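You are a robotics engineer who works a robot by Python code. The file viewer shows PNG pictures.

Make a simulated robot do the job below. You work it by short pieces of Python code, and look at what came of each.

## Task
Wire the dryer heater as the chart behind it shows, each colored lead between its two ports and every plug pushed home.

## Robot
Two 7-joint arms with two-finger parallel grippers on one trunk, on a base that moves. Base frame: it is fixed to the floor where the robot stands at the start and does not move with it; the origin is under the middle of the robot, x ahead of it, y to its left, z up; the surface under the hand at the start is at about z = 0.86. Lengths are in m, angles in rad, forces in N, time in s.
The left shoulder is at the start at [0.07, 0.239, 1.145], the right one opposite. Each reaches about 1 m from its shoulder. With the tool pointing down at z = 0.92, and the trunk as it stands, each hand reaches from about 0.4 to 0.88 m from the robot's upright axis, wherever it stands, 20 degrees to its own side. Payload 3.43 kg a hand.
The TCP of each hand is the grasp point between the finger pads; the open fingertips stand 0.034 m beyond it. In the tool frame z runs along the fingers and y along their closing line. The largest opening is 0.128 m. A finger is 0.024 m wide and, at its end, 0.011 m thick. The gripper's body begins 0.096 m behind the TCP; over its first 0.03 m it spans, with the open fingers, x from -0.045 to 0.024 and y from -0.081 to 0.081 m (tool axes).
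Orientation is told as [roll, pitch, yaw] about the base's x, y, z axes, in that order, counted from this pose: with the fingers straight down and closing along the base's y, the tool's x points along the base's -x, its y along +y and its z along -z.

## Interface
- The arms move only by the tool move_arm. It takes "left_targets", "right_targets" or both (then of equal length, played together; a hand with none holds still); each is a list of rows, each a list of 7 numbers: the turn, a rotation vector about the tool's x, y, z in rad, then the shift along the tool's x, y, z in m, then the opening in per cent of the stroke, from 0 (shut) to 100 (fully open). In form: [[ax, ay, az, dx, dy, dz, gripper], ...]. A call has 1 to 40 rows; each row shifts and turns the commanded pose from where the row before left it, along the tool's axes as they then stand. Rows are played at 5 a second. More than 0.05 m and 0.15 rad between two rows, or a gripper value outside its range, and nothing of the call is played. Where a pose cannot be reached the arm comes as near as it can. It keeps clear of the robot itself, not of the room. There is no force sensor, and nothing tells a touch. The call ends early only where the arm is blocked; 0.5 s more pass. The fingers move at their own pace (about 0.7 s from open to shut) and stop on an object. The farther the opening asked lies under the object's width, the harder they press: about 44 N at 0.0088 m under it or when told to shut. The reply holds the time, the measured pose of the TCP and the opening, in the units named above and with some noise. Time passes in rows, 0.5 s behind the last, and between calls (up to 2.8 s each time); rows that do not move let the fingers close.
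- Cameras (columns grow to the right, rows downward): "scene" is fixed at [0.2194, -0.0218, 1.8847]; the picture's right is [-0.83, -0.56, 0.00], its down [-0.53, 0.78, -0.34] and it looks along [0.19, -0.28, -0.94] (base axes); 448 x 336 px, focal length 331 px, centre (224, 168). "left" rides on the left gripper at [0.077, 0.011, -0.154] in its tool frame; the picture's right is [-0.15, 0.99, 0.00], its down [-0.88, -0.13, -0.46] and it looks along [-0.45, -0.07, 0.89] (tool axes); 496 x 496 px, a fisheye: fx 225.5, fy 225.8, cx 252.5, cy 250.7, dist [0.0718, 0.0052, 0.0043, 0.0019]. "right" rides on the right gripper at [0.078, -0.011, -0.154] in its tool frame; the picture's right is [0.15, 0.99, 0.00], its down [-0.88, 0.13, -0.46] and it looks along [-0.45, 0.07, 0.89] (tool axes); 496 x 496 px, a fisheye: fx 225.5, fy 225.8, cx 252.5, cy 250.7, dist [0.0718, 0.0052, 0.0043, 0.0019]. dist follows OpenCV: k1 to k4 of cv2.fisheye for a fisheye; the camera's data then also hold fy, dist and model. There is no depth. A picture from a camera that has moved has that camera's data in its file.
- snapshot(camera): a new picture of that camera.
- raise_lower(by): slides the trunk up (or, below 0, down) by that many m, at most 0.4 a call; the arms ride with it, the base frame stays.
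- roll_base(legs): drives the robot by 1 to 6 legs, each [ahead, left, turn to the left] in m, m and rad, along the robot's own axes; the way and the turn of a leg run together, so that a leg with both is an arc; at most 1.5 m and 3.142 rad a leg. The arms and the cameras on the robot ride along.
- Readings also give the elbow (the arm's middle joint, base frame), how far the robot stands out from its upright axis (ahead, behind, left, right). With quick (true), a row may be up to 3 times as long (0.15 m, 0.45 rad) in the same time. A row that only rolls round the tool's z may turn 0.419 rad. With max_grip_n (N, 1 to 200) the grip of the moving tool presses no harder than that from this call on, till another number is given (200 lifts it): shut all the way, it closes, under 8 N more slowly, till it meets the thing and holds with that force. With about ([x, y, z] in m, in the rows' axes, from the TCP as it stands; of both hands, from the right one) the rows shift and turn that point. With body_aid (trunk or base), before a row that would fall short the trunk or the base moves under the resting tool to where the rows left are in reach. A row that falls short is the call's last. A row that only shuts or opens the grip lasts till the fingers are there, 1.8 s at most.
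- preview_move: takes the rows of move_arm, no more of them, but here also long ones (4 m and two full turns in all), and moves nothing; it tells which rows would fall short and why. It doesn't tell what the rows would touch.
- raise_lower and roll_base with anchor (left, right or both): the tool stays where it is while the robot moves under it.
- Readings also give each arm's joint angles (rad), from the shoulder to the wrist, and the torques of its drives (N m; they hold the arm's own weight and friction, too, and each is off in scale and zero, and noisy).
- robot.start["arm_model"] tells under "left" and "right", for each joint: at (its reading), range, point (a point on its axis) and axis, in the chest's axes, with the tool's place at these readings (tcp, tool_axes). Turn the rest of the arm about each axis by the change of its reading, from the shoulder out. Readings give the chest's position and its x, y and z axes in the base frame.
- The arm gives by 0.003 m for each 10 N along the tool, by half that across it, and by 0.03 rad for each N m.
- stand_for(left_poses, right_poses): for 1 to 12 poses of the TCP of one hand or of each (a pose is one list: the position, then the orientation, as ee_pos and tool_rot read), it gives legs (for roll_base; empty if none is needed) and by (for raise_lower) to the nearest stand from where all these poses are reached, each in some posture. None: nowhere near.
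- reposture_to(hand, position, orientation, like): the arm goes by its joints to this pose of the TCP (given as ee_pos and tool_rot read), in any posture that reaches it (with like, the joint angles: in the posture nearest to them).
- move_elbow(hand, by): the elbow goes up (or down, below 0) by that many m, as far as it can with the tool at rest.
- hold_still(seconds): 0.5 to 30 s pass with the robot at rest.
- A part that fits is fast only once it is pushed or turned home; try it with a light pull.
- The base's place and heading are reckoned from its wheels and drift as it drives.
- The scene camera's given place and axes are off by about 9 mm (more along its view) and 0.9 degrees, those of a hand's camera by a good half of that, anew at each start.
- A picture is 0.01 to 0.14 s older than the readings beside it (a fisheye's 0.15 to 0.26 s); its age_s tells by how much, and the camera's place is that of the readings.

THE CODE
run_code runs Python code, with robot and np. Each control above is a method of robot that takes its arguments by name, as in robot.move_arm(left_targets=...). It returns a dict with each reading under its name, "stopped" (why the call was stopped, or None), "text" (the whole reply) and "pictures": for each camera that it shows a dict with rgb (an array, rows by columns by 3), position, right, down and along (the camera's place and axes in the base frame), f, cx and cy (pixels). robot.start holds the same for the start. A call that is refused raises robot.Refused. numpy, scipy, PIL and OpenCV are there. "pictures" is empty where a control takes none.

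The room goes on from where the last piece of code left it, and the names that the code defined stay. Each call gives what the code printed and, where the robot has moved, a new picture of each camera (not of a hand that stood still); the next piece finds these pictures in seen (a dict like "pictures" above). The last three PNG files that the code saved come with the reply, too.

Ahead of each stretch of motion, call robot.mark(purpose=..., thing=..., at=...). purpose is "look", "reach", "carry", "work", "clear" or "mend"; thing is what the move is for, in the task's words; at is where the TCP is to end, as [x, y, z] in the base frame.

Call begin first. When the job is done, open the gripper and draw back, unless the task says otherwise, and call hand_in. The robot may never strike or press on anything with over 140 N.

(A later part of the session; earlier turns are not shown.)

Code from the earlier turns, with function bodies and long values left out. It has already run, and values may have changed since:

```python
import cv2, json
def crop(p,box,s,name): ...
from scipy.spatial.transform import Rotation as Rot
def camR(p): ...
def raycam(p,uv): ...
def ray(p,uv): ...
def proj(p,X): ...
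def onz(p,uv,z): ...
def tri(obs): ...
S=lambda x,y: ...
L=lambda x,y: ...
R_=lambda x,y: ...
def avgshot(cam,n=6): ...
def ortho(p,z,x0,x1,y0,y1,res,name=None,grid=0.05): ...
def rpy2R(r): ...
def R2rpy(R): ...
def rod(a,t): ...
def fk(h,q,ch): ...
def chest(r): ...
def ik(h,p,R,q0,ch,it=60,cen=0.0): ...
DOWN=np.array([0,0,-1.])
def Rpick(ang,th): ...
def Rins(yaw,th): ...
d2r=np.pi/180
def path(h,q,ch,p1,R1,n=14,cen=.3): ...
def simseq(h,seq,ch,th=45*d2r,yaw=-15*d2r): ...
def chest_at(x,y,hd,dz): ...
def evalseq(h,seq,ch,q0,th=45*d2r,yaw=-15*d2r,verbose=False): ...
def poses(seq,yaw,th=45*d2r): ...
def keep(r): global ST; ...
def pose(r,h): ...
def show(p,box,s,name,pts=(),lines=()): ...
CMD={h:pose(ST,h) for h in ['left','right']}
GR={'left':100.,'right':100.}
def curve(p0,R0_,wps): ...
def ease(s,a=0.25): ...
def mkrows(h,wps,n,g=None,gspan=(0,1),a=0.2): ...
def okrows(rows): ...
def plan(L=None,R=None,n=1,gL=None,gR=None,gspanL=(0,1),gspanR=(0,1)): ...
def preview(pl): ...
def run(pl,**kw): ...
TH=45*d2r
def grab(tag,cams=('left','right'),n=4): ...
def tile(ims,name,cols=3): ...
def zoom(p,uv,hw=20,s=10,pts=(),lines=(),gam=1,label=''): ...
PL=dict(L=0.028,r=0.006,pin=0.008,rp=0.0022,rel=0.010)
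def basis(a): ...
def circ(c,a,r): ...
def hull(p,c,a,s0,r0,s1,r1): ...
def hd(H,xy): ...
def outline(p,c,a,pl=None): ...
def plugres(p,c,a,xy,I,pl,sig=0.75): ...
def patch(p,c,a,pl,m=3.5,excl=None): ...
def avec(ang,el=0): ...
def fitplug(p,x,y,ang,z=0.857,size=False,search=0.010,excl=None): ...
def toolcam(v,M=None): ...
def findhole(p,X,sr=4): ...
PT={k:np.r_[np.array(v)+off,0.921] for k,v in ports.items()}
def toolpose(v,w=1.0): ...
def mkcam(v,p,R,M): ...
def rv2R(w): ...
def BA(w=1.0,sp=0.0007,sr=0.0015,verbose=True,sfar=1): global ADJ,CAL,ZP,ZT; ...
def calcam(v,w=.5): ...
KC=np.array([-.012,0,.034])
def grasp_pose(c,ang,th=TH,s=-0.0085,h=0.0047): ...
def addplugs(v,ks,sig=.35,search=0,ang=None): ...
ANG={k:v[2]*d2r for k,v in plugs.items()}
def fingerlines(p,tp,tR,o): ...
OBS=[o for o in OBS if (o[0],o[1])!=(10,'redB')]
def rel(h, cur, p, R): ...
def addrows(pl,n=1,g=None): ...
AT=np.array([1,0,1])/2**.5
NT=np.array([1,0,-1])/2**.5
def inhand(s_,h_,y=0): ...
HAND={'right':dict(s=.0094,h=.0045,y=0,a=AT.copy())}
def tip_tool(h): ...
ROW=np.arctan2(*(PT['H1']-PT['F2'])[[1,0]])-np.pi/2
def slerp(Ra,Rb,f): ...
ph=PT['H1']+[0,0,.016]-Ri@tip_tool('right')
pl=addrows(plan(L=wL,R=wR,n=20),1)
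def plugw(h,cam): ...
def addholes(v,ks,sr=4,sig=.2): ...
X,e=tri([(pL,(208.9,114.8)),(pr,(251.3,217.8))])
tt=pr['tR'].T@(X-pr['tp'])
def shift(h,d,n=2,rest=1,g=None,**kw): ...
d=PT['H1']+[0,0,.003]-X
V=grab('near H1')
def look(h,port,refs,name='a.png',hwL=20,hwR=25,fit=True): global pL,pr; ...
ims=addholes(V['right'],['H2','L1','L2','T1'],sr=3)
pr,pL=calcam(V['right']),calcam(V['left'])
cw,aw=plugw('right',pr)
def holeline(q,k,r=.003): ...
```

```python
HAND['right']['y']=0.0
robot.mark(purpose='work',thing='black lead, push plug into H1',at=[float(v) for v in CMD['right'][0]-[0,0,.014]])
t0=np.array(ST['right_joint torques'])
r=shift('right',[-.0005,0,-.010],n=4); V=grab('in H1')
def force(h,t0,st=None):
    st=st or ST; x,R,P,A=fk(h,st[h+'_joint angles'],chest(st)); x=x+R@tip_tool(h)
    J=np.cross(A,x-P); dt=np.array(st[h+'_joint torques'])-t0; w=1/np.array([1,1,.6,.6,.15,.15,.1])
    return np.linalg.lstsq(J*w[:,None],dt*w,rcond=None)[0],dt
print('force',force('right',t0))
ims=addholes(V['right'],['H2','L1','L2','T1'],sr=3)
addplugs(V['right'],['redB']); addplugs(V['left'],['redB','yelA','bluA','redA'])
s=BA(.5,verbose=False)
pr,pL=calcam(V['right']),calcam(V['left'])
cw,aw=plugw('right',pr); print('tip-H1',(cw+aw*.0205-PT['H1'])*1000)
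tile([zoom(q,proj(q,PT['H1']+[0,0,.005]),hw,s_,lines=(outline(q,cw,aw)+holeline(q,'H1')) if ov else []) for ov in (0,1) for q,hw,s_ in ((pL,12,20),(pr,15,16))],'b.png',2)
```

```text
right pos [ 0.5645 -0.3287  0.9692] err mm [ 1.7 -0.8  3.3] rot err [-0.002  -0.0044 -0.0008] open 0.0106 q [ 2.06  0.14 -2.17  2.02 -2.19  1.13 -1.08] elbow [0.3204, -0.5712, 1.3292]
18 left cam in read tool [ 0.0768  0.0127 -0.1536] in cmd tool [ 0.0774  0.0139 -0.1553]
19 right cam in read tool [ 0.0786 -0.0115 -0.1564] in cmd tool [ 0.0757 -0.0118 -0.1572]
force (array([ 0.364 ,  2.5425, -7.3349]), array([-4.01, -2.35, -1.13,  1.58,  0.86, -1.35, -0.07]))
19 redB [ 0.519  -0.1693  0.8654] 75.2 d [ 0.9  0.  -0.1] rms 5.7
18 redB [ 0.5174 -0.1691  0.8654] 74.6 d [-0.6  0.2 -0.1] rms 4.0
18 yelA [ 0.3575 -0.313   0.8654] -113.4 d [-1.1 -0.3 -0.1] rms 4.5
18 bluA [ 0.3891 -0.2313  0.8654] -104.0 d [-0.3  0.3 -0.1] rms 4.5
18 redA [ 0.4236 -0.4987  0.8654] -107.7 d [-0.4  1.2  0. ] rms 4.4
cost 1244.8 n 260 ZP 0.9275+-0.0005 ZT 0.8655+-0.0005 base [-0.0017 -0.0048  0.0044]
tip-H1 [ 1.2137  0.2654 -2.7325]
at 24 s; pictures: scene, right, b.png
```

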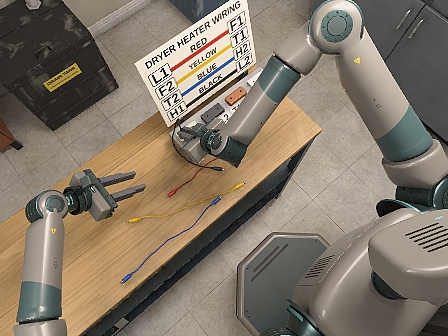

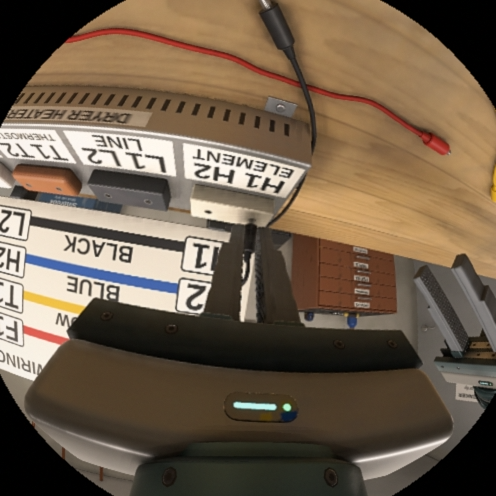

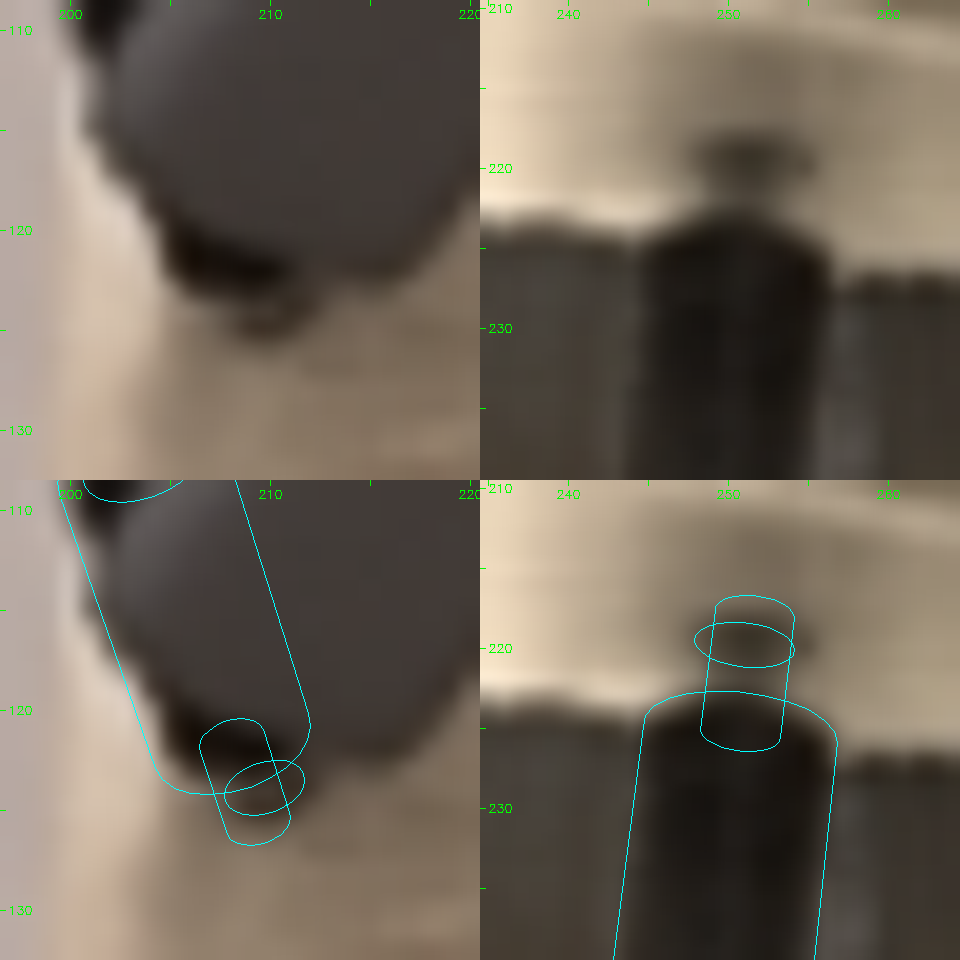

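```python
def prune(th=1.5):
    global OBS
    bad=[o for o in OBS if o[0] in ADJ and np.linalg.norm(proj(ADJ[o[0]],PT[o[1]])-o[2])>th]
    print('pruned',[(o[0],o[1]) for o in bad]); OBS=[o for o in OBS if not any(o is b for b in bad)]
    return len(bad)
prune(); s=BA(.5,verbose=False)
pr=calcam(V['right']); cw,aw=plugw('right',pr); print('before: tip-H1',(cw+aw*.0205-PT['H1'])*1000)
r=shift('right',[0,0,-.007],n=3); V=grab('push H1')
print('force',force('right',t0))
ims=addholes(V['right'],['H2','L1','L2'],sr=3)
addplugs(V['right'],['redB']); addplugs(V['left'],['redB','yelA','bluA','redA'])
s=BA(.5,verbose=False)
pr,pL=calcam(V['right']),calcam(V['left'])
cw,aw=plugw('right',pr); print('tip-H1',(cw+aw*.0205-PT['H1'])*1000)
tile([zoom(q,proj(q,PT['H1']+[0,0,.01]),hw,s_,gam=.7,lines=(outline(q,cw,aw)+holeline(q,'H1')) if ov else []) for ov in (0,1) for q,hw,s_ in ((pL,20,12),(pr,20,12))],'b.png',2)
```

```text
pruned [(19, 'H2')]
cost 66.9 n 258 ZP 0.9273+-0.0005 ZT 0.8656+-0.0005 base [-0.0017 -0.0048  0.0046]
before: tip-H1 [ 1.328  -0.3538 -2.3811]
right pos [ 0.5643 -0.3283  0.9644] err mm [ 1.5 -0.4  5.5] rot err [-0.002  -0.0145 -0.0014] open 0.0106 q [ 2.05  0.14 -2.17  2.03 -2.21  1.14 -1.07] elbow [0.326, -0.5716, 1.3289]
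20 left cam in read tool [ 0.0766  0.0125 -0.1535] in cmd tool [ 0.077   0.0137 -0.1552]
21 right cam in read tool [ 0.0789 -0.0118 -0.1555] in cmd tool [ 0.0762 -0.0117 -0.1571]
force (array([-1.244 ,  1.5527, -9.9145]), array([-6.1 , -1.94, -2.24,  2.58,  1.66, -1.46, -0.06]))
21 redB [ 0.5195 -0.1682  0.8656] 75.4 d [ 1.4  1.  -0.1] rms 5.6
20 redB [ 0.5177 -0.1691  0.8656] 74.8 d [-0.4  0.1 -0.1] rms 4.3
20 yelA [ 0.3582 -0.3132  0.8656] -113.5 d [-0.4 -0.6 -0.1] rms 4.5
20 bluA [ 0.3894 -0.2319  0.8656] -104.2 d [-0.2 -0.4 -0. ] rms 4.7
20 redA [ 0.4241 -0.4995  0.8656] -107.4 d [0.1 0.1 0.1] rms 7.0
cost 169.4 n 274 ZP 0.9275+-0.0004 ZT 0.8657+-0.0005 base [-0.0016 -0.0049  0.0042]
tip-H1 [  4.2491   2.4434 -10.0667]
at 25 s; pictures: scene, right, b.png
```

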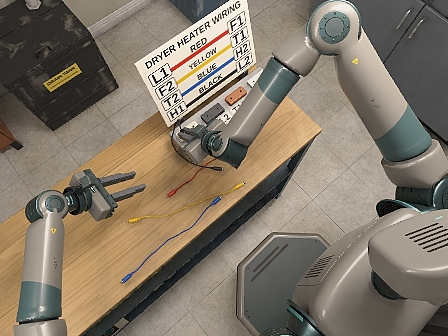

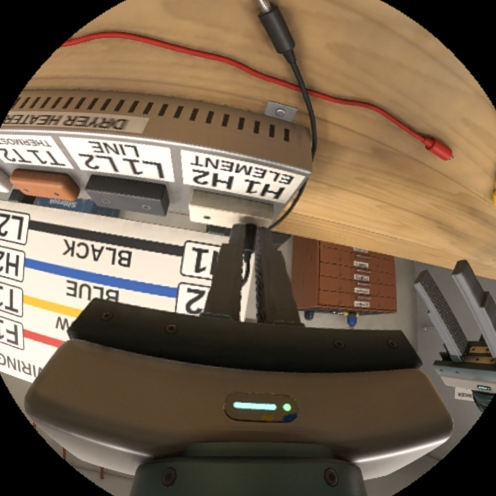

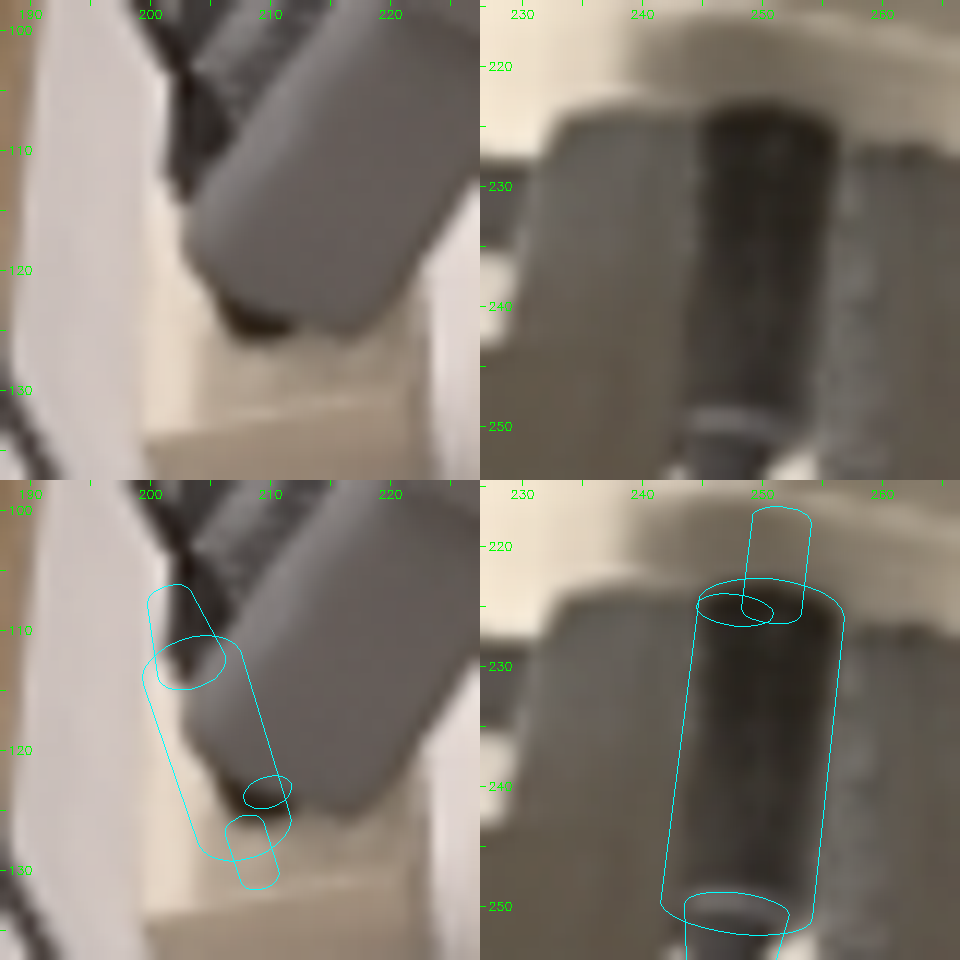

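```python
prune(1.0); s=BA(.5,verbose=False)
pr,pL=calcam(V['right']),calcam(V['left'])
cw,aw=plugw('right',pr); print('tip-H1',(cw+aw*.0205-PT['H1'])*1000)
def seated(k): return PT[k]+[0,0,PL['L']/2]
tile([zoom(q,proj(q,PT['H1']+[0,0,.01]),hw,s_,gam=.7,lines=(outline(q,seated('H1'),DOWN)) if ov else []) for ov in (0,1) for q,hw,s_ in ((pL,20,12),(pr,20,12))],'b.png',2)
tile([zoom(pr,proj(pr,PT[k]),12,10,pts=[proj(pr,PT[k])],label=k) for k in ('H2','L1','L2','T1')],'a.png',4)
```

```text
pruned [(21, 'H2'), (21, 'L1'), (21, 'L2')]
cost 68.0 n 268 ZP 0.9275+-0.0004 ZT 0.8658+-0.0005 base [-0.0016 -0.0048  0.0046]
tip-H1 [ 1.9945  0.4299 -8.3104]
at 25 s; pictures: b.png, a.png
```

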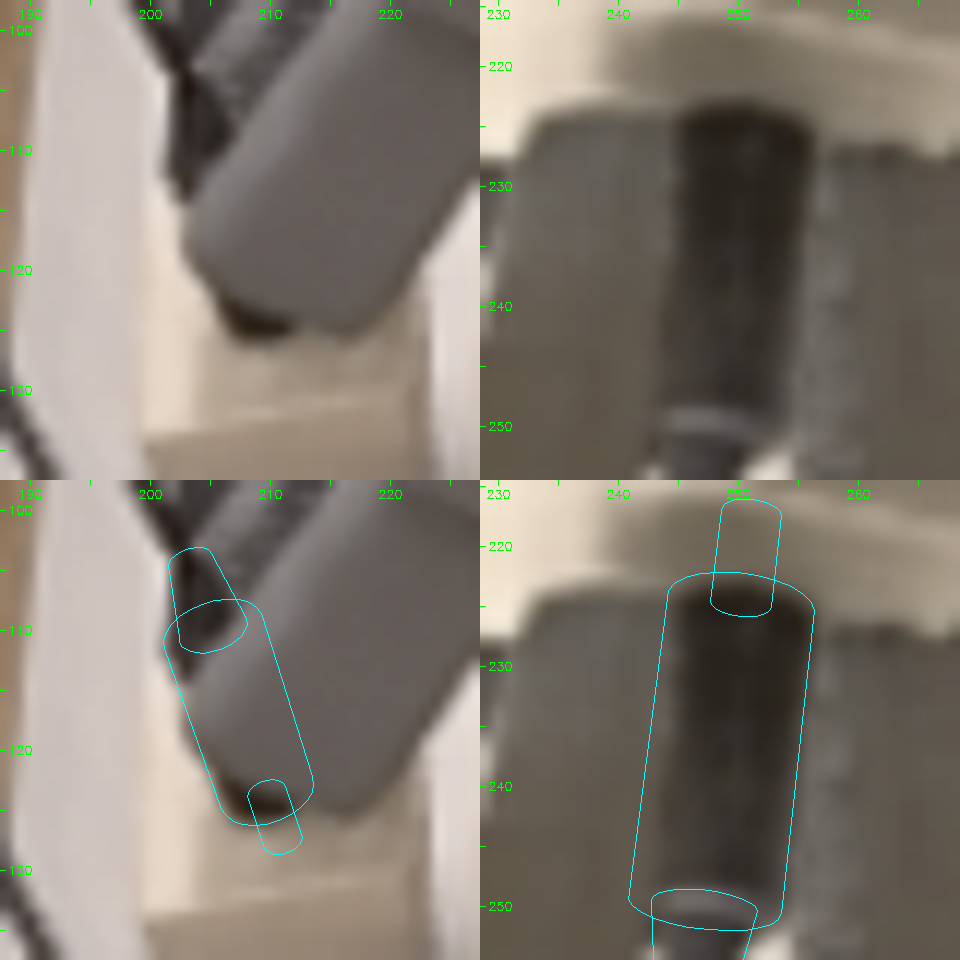

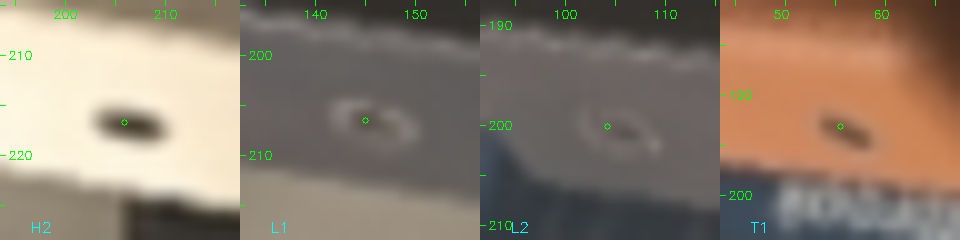

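```python
Va=V
r=shift('right',[0,0,-.004],n=2); Vb=grab('press H1'); print('force',force('right',t0))
tile([zoom(q['left'],(209,118),16,15,gam=.7) for q in (Va,Vb)]+[zoom(q['right'],(235,222),32,7.5,gam=.7) for q in (Va,Vb)],'b.png',2)
```

```text
right pos [ 0.564  -0.3281  0.9641] err mm [ 1.2 -0.2  9.2] rot err [-0.0052 -0.0221 -0.0035] open 0.0106 q [ 2.05  0.14 -2.17  2.03 -2.22  1.15 -1.06] elbow [0.3208, -0.5722, 1.3269]
22 left cam in read tool [ 0.0764  0.0118 -0.1537] in cmd tool [ 0.0772  0.0142 -0.1556]
23 right cam in read tool [ 0.0785 -0.0122 -0.1549] in cmd tool [ 0.0747 -0.0115 -0.1588]
force (array([ -1.1871,   2.1258, -16.5521]), array([-10.52,  -3.21,  -4.16,   4.55,   2.56,  -2.26,  -0.12]))
at 26 s; pictures: scene, b.png
```

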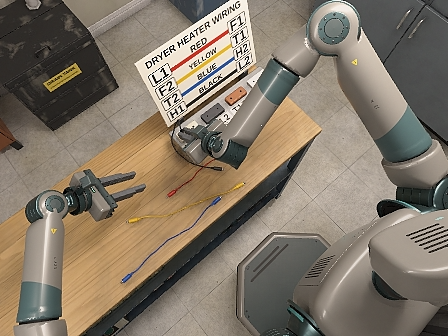

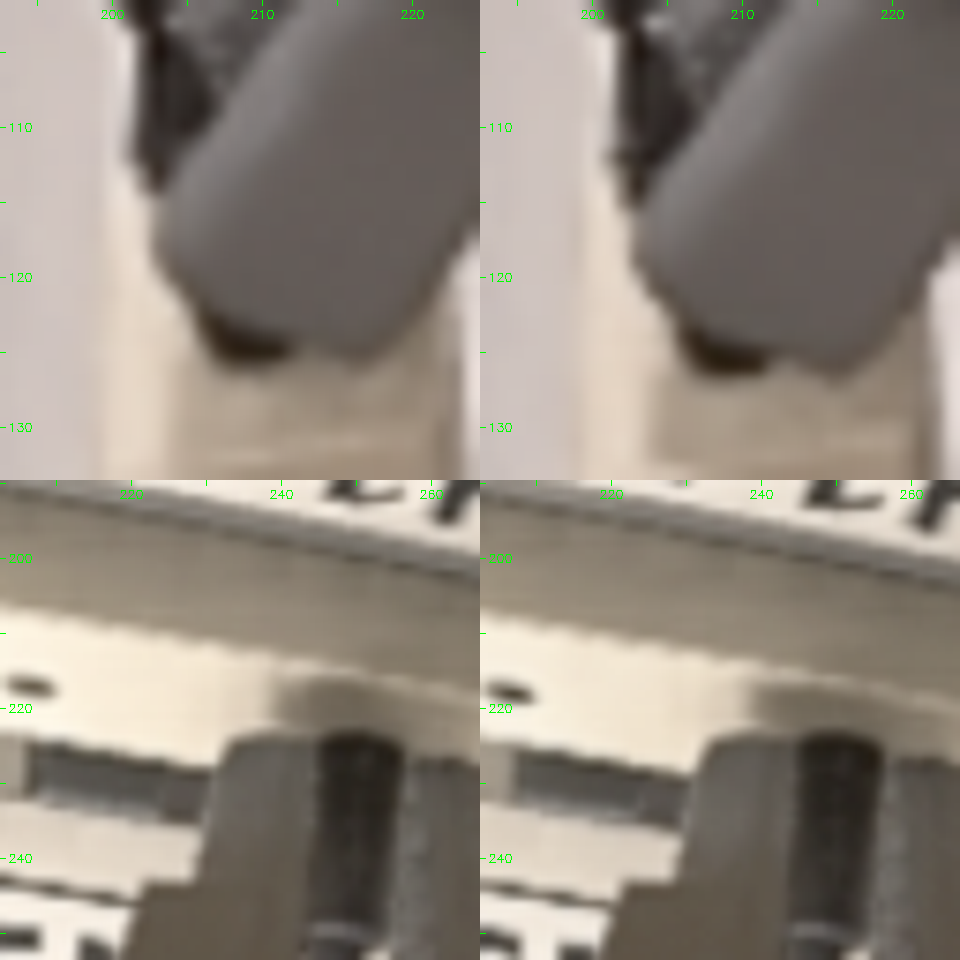

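```python
r=shift('right',[0,0,.0125],n=3); Vc=grab('pull H1'); print('force',force('right',t0))
tile([zoom(q['left'],(209,118),16,15,gam=.7) for q in (Vb,Vc)]+[zoom(q['right'],(235,222),32,7.5,gam=.7) for q in (Vb,Vc)],'b.png',2)
```

```text
right pos [ 0.5635 -0.3276  0.9636] err mm [ 0.7  0.3 -3.8] rot err [-0.0009  0.0036 -0.0018] open 0.0106 q [ 2.06  0.14 -2.17  2.02 -2.18  1.13 -1.09] elbow [0.3235, -0.5742, 1.3277]
24 left cam in read tool [ 0.0772  0.0112 -0.153 ] in cmd tool [ 0.0766  0.0116 -0.1555]
25 right cam in read tool [ 0.0764 -0.0134 -0.1543] in cmd tool [ 0.0781 -0.0126 -0.1515]
force (array([-4.3497,  1.0512,  6.6448]), array([ 4.12,  0.79,  2.48, -0.07, -0.21, -0.06, -0.13]))
at 27 s; pictures: scene, b.png
```

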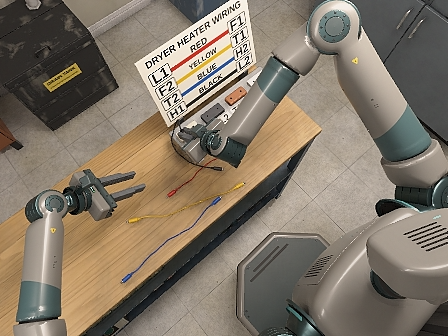

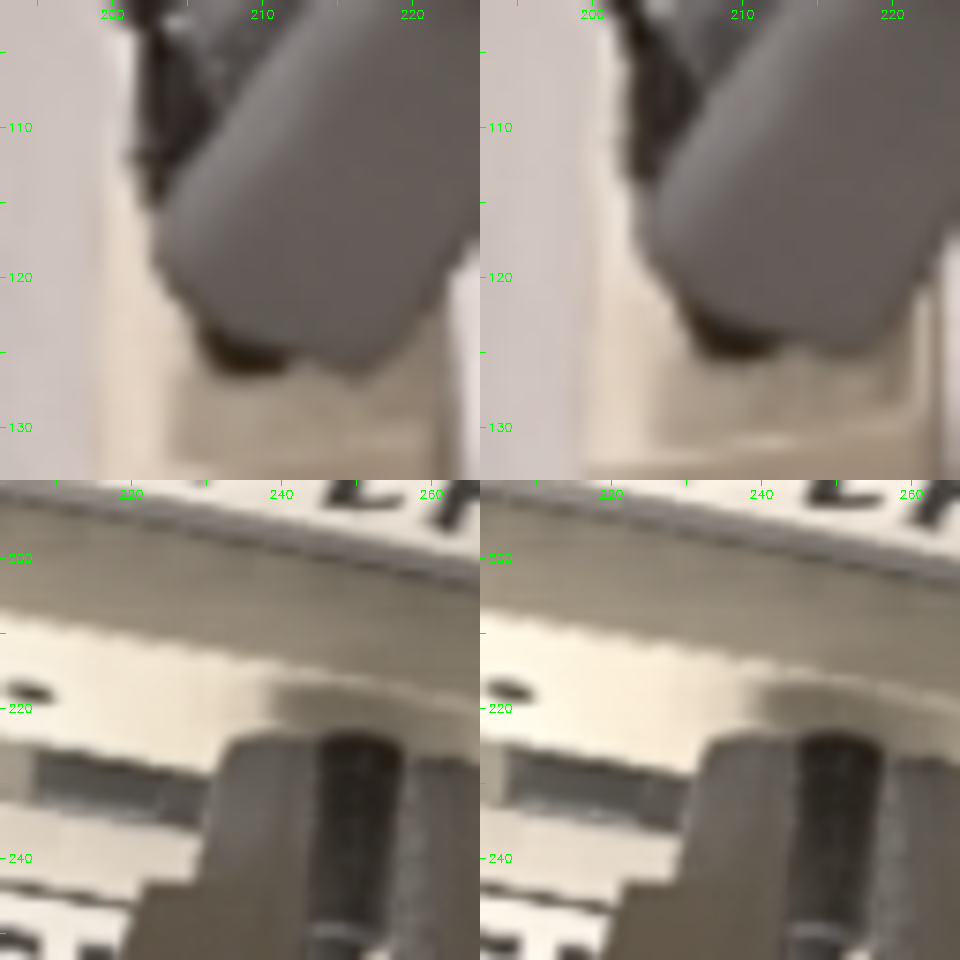

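```python
pL=calcam(Vc['left']); pr=calcam(Vc['right'])
a_=onz(pL,(305,127),ZT); b_=onz(pL,(296,136),ZT); print(a_,b_,np.arctan2(*(a_-b_)[[1,0]])/d2r)
m=(a_+b_)/2
c,an,_,rms=fitplug(pL,m[0],m[1],np.arctan2(*(a_-b_)[[1,0]]),z=ZT,search=.006); print(c,an/d2r,rms)
c2,an2,_,rms=fitplug(pr,c[0],c[1],an,z=ZT,search=.003); print(c2,an2/d2r,rms)
tile([zoom(pL,proj(pL,c),20,12,lines=outline(pL,c,avec(an))),zoom(pr,proj(pr,c2),30,8,lines=outline(pr,c2,avec(an2)))],'b.png',2)
ortho(pL,ZT,0.28,0.7,-0.6,-0.1,0.0005,'a.png')
```

```text
[ 0.4348 -0.3259  0.8658] [ 0.4593 -0.3111  0.8658] -148.99372015377804
[ 0.4477 -0.3186  0.8658] -152.2330156913305 2.4857164687480946
[ 0.448  -0.3186  0.8658] -152.22680343284554 4.561067432443912
at 27 s; pictures: b.png, a.png
```

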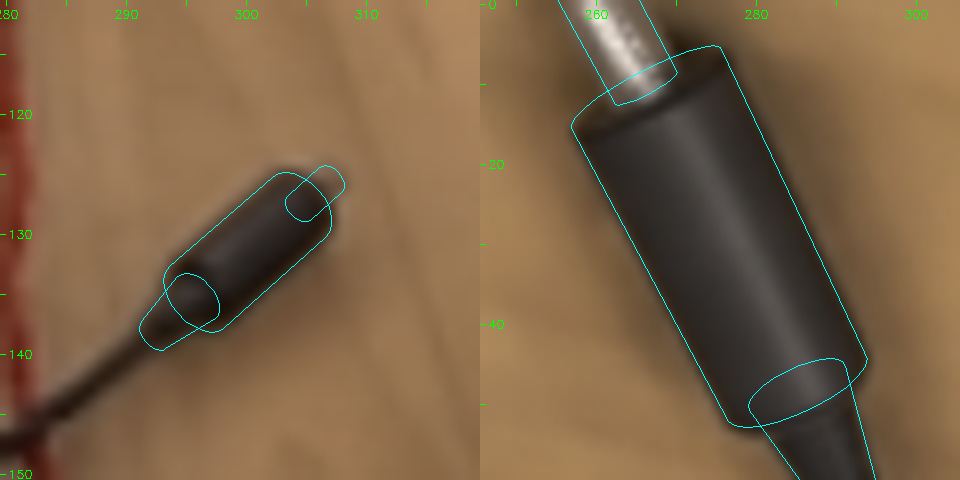

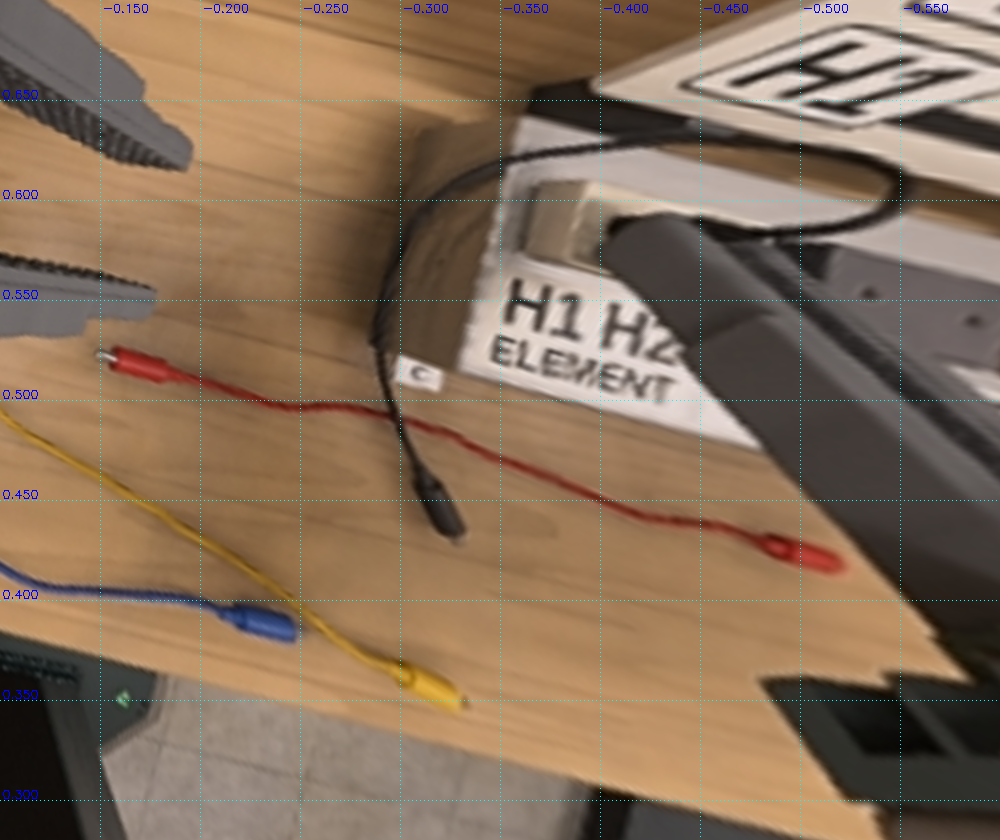

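```python
PT['blkA2']=c.copy(); ANG['blkA2']=an
UU=avec(ROW); VV=avec(ROW+np.pi/2)
def watchR(k,d=.21,th=58*d2r,z=.985): 
    p=PT[k]-d*VV-.06*UU; p[2]=z; return p,Rpick(ROW+np.pi/2-8*d2r,th)
def catplans(*pls):
    out={}
    for h in set().union(*pls):
        rows=[];P=None;Rs=None;g=GR[h]
        for pl in pls:
            n=len(list(pl.values())[0][0])
            if h in pl: rows+=pl[h][0]; P,Rs=pl[h][1],pl[h][2]; g=rows[-1][6]
            else: rows+=[[0,0,0,0,0,0,float(g)] for _ in range(n)]
        out[h]=(rows,P,Rs)
    return out
class virt:
    def __enter__(s): s.c=dict(CMD); s.g=dict(GR); return s
    def add(s,pl):
        for h,o in pl.items(): CMD[h]=(o[1][-1],o[2][-1]); GR[h]=o[0][-1][6]
        return pl
    def __exit__(s,*a): CMD.update(s.c); GR.update(s.g)
def delay(pl,h,n):
    # hand h starts n rows later; the other is padded at the end
    out={}
    for k,(rows,P,Rs) in pl.items():
        out[k]=(([[0,0,0,0,0,0,float(GR[k])]]*n+rows) if k==h else rows+[[0,0,0,0,0,0,rows[-1][6]]]*n,P,Rs)
    return out
THA=35*d2r
pgA,RgA=grasp_pose(c,-144*d2r,THA,s=-.010)
with virt() as vv:
    p0,Ra=CMD['right']
    a=vv.add(addrows(plan(R=[(p0-[0,0,.003],Ra)],n=1,gR=22),1))
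    p0,Ra=CMD['right']; pw,Rw=watchR('L2')
    wR=[(p0-.045*Ra[:,2],Ra),(np.array([.46,-.47,1.04]),slerp(Ra,Rw,.45)),(pw,Rw)]
    wL=[(np.array([.56,-.17,1.03]),slerp(CMD['left'][1],RgA,.5)),(pgA+[0,0,.075]+.02*avec(36*d2r),RgA)]
    b=vv.add(delay(plan(L=wL,R=wR,n=13,gL=21,gspanL=(0,.2)),'left',4))
pl=addrows(catplans(a,b),1)
r=preview(pl); print(b['left'][1][-1])
```

```text
36 rows: every row is in reach
[ 0.4798 -0.2953  0.9708]
at 27 s; pictures: scene
```

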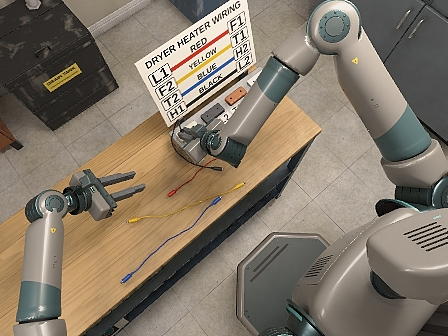

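```python
from scipy.interpolate import PchipInterpolator
def curve(p0,R0_,wps):
    ps=np.array([p0]+[w[0] for w in wps]); Rl=[R0_]+[w[1] for w in wps]; Rs=Rot.from_matrix(np.array(Rl))
    d=[max(np.linalg.norm(ps[i+1]-ps[i])/0.045,(Rs[i].inv()*Rs[i+1]).magnitude()/0.135,1e-3) for i in range(len(wps))]
    t=np.r_[0,np.cumsum(d)]; T=t[-1]; t=t/T
    Rm=Rs.mean(); rv=(Rm.inv()*Rs).as_rotvec(); c1=PchipInterpolator(t,ps); c2=PchipInterpolator(t,rv)
    u=np.linspace(0,1,400); P=c1(u); Q=Rm*Rot.from_rotvec(c2(u))
    ds=((np.linalg.norm(np.diff(P,axis=0),axis=1)/.045)**4+((Q[:-1].inv()*Q[1:]).magnitude()/.135)**4)**.25+1e-9
    S_=np.r_[0,np.cumsum(ds)]; S_/=S_[-1]
    return (lambda e:c1(np.interp(e,S_,u))),(lambda e:Rm*Rot.from_rotvec(c2(np.interp(e,S_,u)))),T
with virt() as vv:
    p0,Ra=CMD['right']
    a=vv.add(addrows(plan(R=[(p0-[0,0,.003],Ra)],n=1,gR=22),1))
    b=vv.add(delay(plan(L=wL,R=wR,n=13,gL=21,gspanL=(0,.15)),'left',3))
pl=addrows(catplans(a,b),1)
r=preview(pl)
if 'every row' in r['text']:
    robot.mark(purpose='clear',thing='black lead: let go at H1, left hand to its other plug',at=[float(v) for v in pw])
    r=run(pl); V=grab('over blkA')
    pL,pr=calcam(V['left']),calcam(V['right'])
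    c,an,_,rms=fitplug(pL,*PT['blkA2'][:2],ANG['blkA2'],z=ZT,search=.006); print(c,an/d2r,rms)
    tile([zoom(pL,proj(pL,c),30,10,lines=outline(pL,c,avec(an))),zoom(pr,proj(pr,PT['H1']),30,10,lines=outline(pr,seated('H1'),DOWN))],'b.png',2)
```

```text
28 rows: every row is in reach
right pos [ 0.4445 -0.6595  0.9852] err mm [ 1.5 -1.5  0.2] rot err [0.0015 0.0017 0.0019] open 0.0279 q [ 1.76  1.24 -1.92  1.68 -0.52  0.97 -1.38] elbow [0.0279, -0.8786, 1.1688]
left pos [ 0.478  -0.2933  0.9734] err mm [-1.8  2.   2.6] rot err [ 0.0034  0.0051 -0.0003] open 0.0266 q [ 1.68  0.51 -1.68  1.62 -0.89  1.31 -1.29] elbow [0.4701, 0.1064, 1.1883]
26 left cam in read tool [ 0.0778  0.0109 -0.1526] in cmd tool [ 0.0793  0.0126 -0.1547]
27 right cam in read tool [ 0.0775 -0.0144 -0.1541] in cmd tool [ 0.0771 -0.012  -0.155 ]
[ 0.4473 -0.3176  0.8658] -152.27765897585144 4.9025864153992575
at 33 s; pictures: scene, right, left, b.png
```

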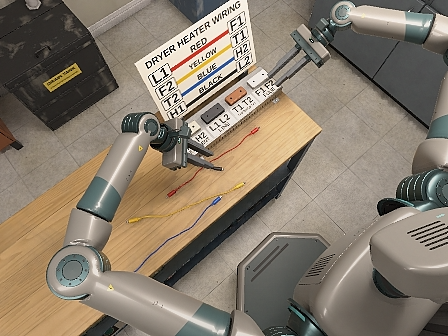

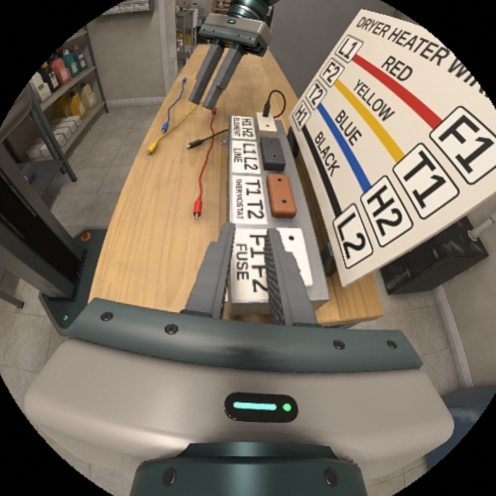

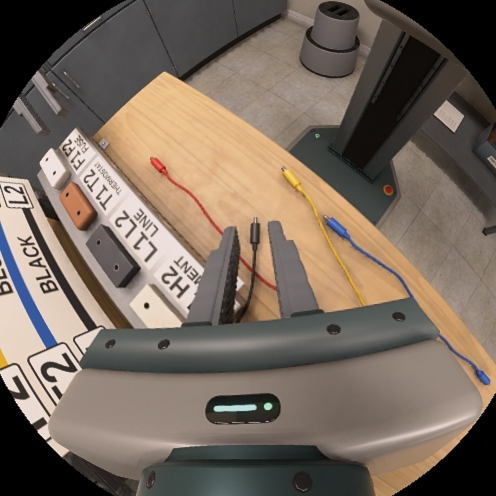

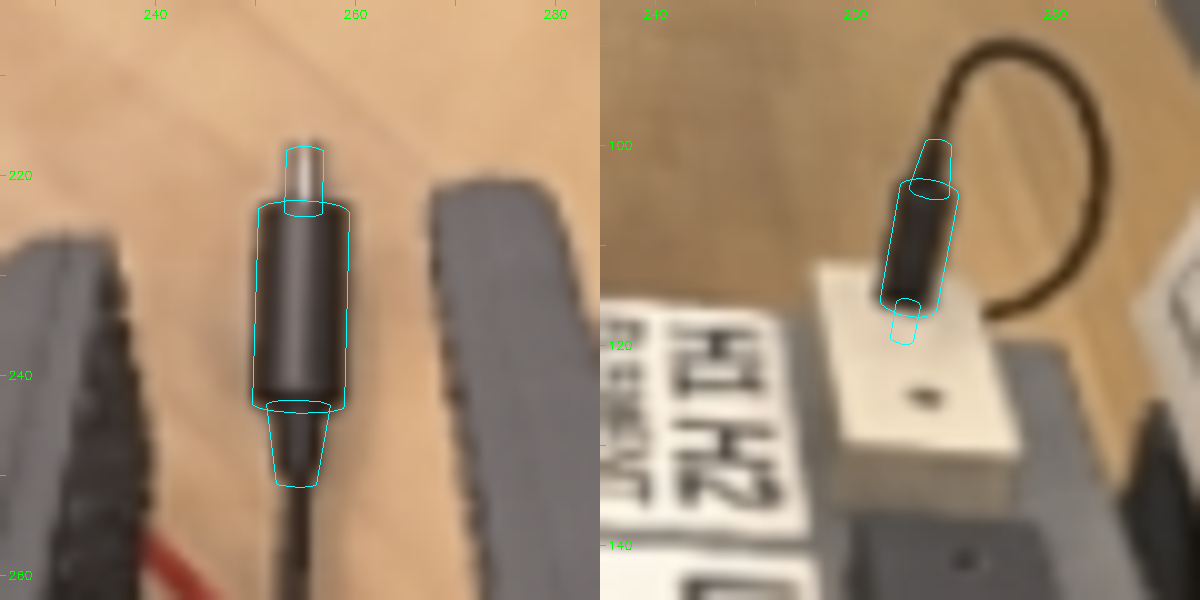

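```python
addholes(V['left'],['H2','L1','L2','T1','T2','F1','F2'],sr=3); addholes(V['right'],['H2','T1','T2','F1'],sr=3)
PT['blkA2']=c.copy(); ANG['blkA2']=an
addplugs(V['left'],['blkA2','redA','yelA','bluA']); addplugs(V['right'],['blkA2','redA','yelA'])
s=BA(.5,verbose=False)
if prune(1.0): s=BA(.5,verbose=False)
pL,pr=calcam(V['left']),calcam(V['right'])
def boxlines(q,tp,tR,x=(-.045,.024),y=(-.081,.081),z=(-.096,-.126)):
    C=lambda i,j,k:tp+tR@np.array([x[i],y[j],z[k]]); ls=[]
    for a,b in [((0,0,0),(0,1,0)),((1,0,0),(1,1,0)),((0,0,1),(0,1,1)),((1,0,1),(1,1,1)),((0,0,0),(1,0,0)),((0,1,0),(1,1,0)),((0,0,1),(1,0,1)),((0,1,1),(1,1,1)),((0,0,0),(0,0,1)),((1,0,0),(1,0,1)),((0,1,0),(0,1,1)),((1,1,0),(1,1,1))]:
        ls.append(proj(q,np.linspace(C(*a),C(*b),6)))
    return ls
show(pr,(170,0,310,130),8,'a.png',lines=boxlines(pr,pL['tp'],pL['tR'])+fingerlines(pr,pL['tp'],pL['tR'],.0266))
c,an,_,rms=fitplug(pL,*PT['blkA2'][:2],ANG['blkA2'],z=ZT,search=0); print(c,an/d2r)
for ya in (-144,-142):
    pgA,RgA=grasp_pose(c,ya*d2r,THA,s=-.010)
    print(ya,[ (RgA.T@(PT['H1']+[0,0,z]-pgA)).round(3) for z in (0,.025,.035,.06)])
```

```text
26 blkA2 [ 0.4473 -0.3176  0.8658] -152.3 d [ 0. -0.  0.] rms 4.9
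26 redA [ 0.4233 -0.4981  0.8658] -106.4 d [-0.7  1.5  0.1] rms 4.7
26 yelA [ 0.3575 -0.3114  0.8658] -115.7 d [-1.2  1.2 -0.1] rms 4.7
26 bluA [ 0.3888 -0.2305  0.8658] -103.1 d [-0.8  0.9 -0. ] rms 6.7
27 blkA2 [ 0.4466 -0.3185  0.8658] -155.5 d [-0.7 -0.9  0. ] rms 4.2
27 redA [ 0.4241 -0.4972  0.8658] -107.0 d [0.1 2.3 0.1] rms 5.4
27 yelA [ 0.359  -0.3117  0.8658] -113.5 d [ 0.4  0.9 -0.1] rms 5.1
cost 79.9 n 305 ZP 0.9277+-0.0004 ZT 0.8662+-0.0004 base [-0.0014 -0.0048  0.0049]
pruned []
[ 0.4476 -0.3186  0.8662] -152.35581798633584
-144 [array([-0.053, -0.094, -0.076]), array([-0.039, -0.094, -0.096]), array([-0.033, -0.094, -0.104]), array([-0.019, -0.094, -0.125])]
-142 [array([-0.05 , -0.097, -0.074]), array([-0.036, -0.097, -0.094]), array([-0.03 , -0.097, -0.102]), array([-0.016, -0.097, -0.123])]
at 33 s; pictures: a.png
```

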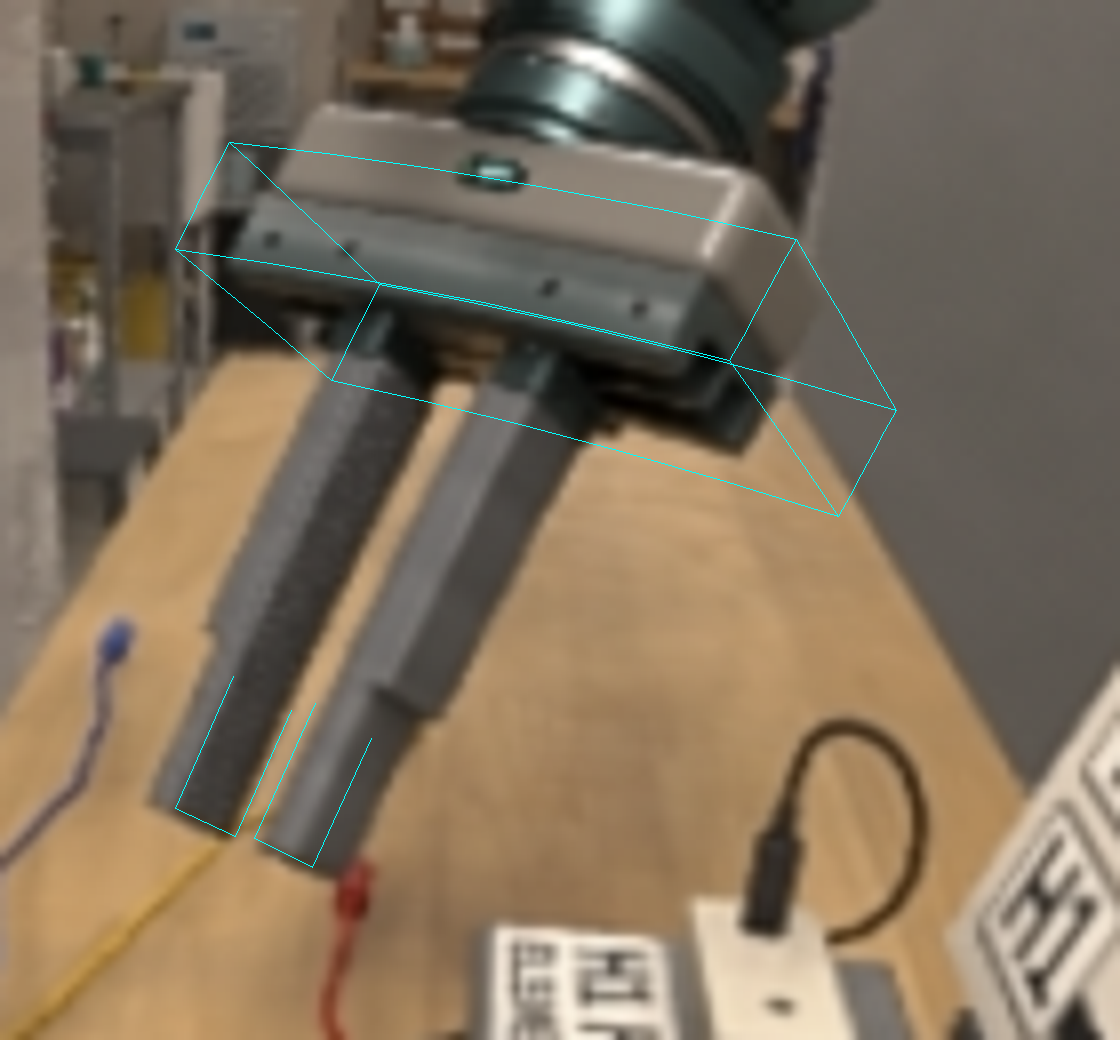

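```python
pgA,RgA=grasp_pose(c,-146.5*d2r,TH,s=-.009,h=.005)
robot.mark(purpose='reach',thing='black lead, second plug',at=[float(v) for v in pgA])
pc,Rc=rel('left',pL,pgA,RgA)
pl=addrows(plan(L=[(pc+[0.002,0.001,.022],Rc),(pc,Rc)],n=6),1)
r=run(pl); V=grab('at blkA')
addholes(V['left'],['L1','L2','T1','T2','F1'],sr=3); addplugs(V['left'],['redA','yelA','bluA'])
s=BA(.5,verbose=False)
if prune(1.0): s=BA(.5,verbose=False)
pL,pr=calcam(V['left']),calcam(V['right'])
def fmask(v,h,o=None,m=.002):
    q=toolcam(v,CAL); o=o or v['st'][h+'_opening']; M=np.zeros((496,496),np.uint8)
    for s_ in (-1,1):
        X=np.array([[x,s_*y,z] for x in (-.012,.012) for y in (o/2-m,o/2+.02) for z in (-.08,.034+m)])
        cv2.fillConvexPoly(M,cv2.convexHull(proj(q,X).round().astype(np.int32)),1)
    return M>0
def intool(h,cam,c,an):
    ct=cam['tR'].T@(c-cam['tp']); print('s %.1f h %.1f y %.1f'%((ct-KC)@AT*1e3,(ct-KC)@NT*1e3,ct[1]*1e3),'a',cam['tR'].T@avec(an)); return (ct-KC)@AT,(ct-KC)@NT,ct[1]
c,an,_,rms=fitplug(pL,*PT['blkA2'][:2],ANG['blkA2'],z=ZT,search=0,excl=fmask(V['left'],'left')); print(c,an/d2r); intool('left',pL,c,an)
tile([zoom(pL,proj(pL,c),30,10,lines=outline(pL,c,avec(an))),zoom(pr,proj(pr,c),20,15,lines=outline(pr,c,avec(an))+fingerlines(pr,pL['tp'],pL['tR'],.0266))],'b.png',2)
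```

```text
left pos [ 0.4689 -0.304   0.8927] err mm [-0.4  2.4  1.9] rot err [0.0023 0.0016 0.0002] open 0.0268 q [ 1.5   0.49 -1.68  1.54 -0.84  1.27 -1.48] elbow [0.4723, 0.0958, 1.1103]
28 left cam in read tool [ 0.0782  0.0107 -0.1529] in cmd tool [ 0.0789  0.0125 -0.155 ]
29 right cam in read tool [ 0.0773 -0.0144 -0.1541] in cmd tool [ 0.0773 -0.0123 -0.155 ]
28 redA [ 0.4238 -0.4981  0.8662] -106.7 d [-0.1  1.   0. ] rms 5.4
28 yelA [ 0.3576 -0.3128  0.8662] -114.8 d [-1.  -0.6 -0.1] rms 6.5
28 bluA [ 0.3893 -0.232   0.8662] -103.5 d [-0.3 -0.9 -0. ] rms 6.6
cost 83.7 n 321 ZP 0.9276+-0.0004 ZT 0.8662+-0.0004 base [-0.0015 -0.0049  0.0051]
pruned []
[ 0.4475 -0.3186  0.8662] -152.7825252717316
s 11.1 h 5.1 y -0.1 a [0.7049 0.1096 0.7008]
at 35 s; pictures: scene, left, b.png
```

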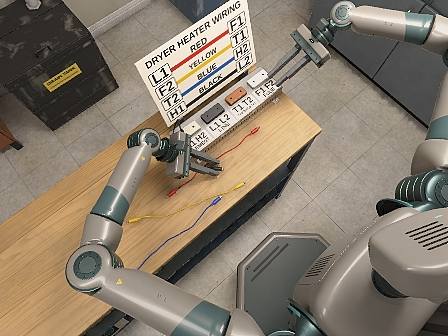

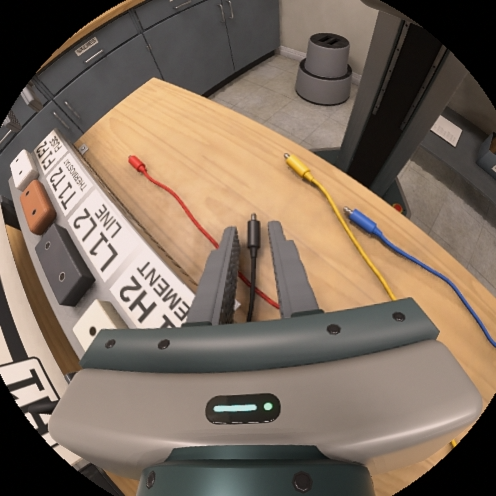

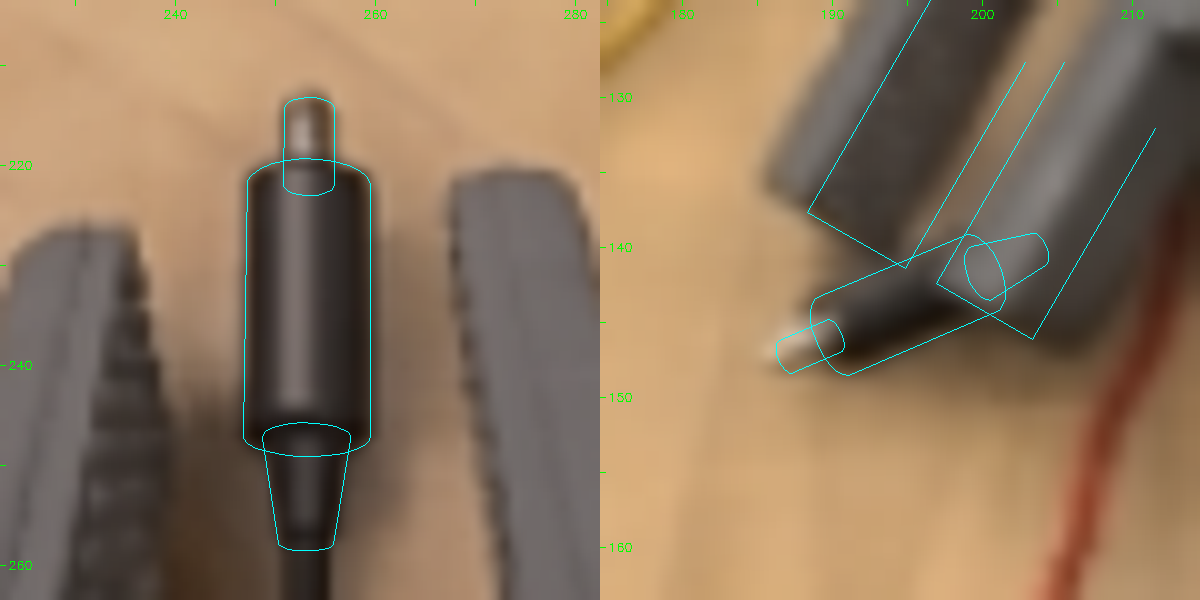

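```python
pl=plan(L=[(CMD['left'][0]+.0025*avec(-146.5*d2r),CMD['left'][1])],n=1)
pl=addrows(addrows(pl,1,{'left':0}),1)
r=run(pl); V=grab('grasp blkA')
addholes(V['left'],['L1','L2','T1','T2','F1'],sr=3); addplugs(V['left'],['redA','yelA','bluA'])
s=BA(.5,verbose=False)
if prune(1.0): s=BA(.5,verbose=False)
pL,pr=calcam(V['left']),calcam(V['right'])
c,an,_,rms=fitplug(pL,*PT['blkA2'][:2],-147*d2r,z=ZT,search=0,excl=fmask(V['left'],'left',m=0.0005)); print(c,an/d2r); ih=intool('left',pL,c,an)
tile([zoom(pL,proj(pL,c),25,12,gam=.7,lines=outline(pL,c,avec(an))),zoom(pL,proj(pL,c),25,12,gam=.7)],'b.png',2)
```

```text
left pos [ 0.4671 -0.3042  0.8921] err mm [-0.2  3.6  1.3] rot err [0.0029 0.0019 0.0005] open 0.0109 q [ 1.5   0.49 -1.68  1.54 -0.84  1.27 -1.47] elbow [0.4733, 0.0957, 1.1115]
30 left cam in read tool [ 0.0776  0.0115 -0.1533] in cmd tool [ 0.0772  0.0141 -0.1555]
31 right cam in read tool [ 0.0771 -0.0139 -0.1543] in cmd tool [ 0.077  -0.0121 -0.1551]
30 redA [ 0.4237 -0.4974  0.8662] -106.6 d [-0.1  1.8  0. ] rms 5.8
30 yelA [ 0.3579 -0.3115  0.8662] -115.2 d [-0.4  0.8 -0.2] rms 6.6
30 bluA [ 0.3896 -0.2306  0.8662] -103.7 d [ 0.1  0.6 -0. ] rms 7.0
cost 85.7 n 337 ZP 0.9276+-0.0004 ZT 0.8662+-0.0004 base [-0.0015 -0.0049  0.0051]
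pruned []
[ 0.4463 -0.3182  0.8662] -146.3155845604645
s 10.0 h 6.0 y 0.4 a [ 0.7095 -0.0013  0.7047]
at 36 s; pictures: scene, left, b.png
```

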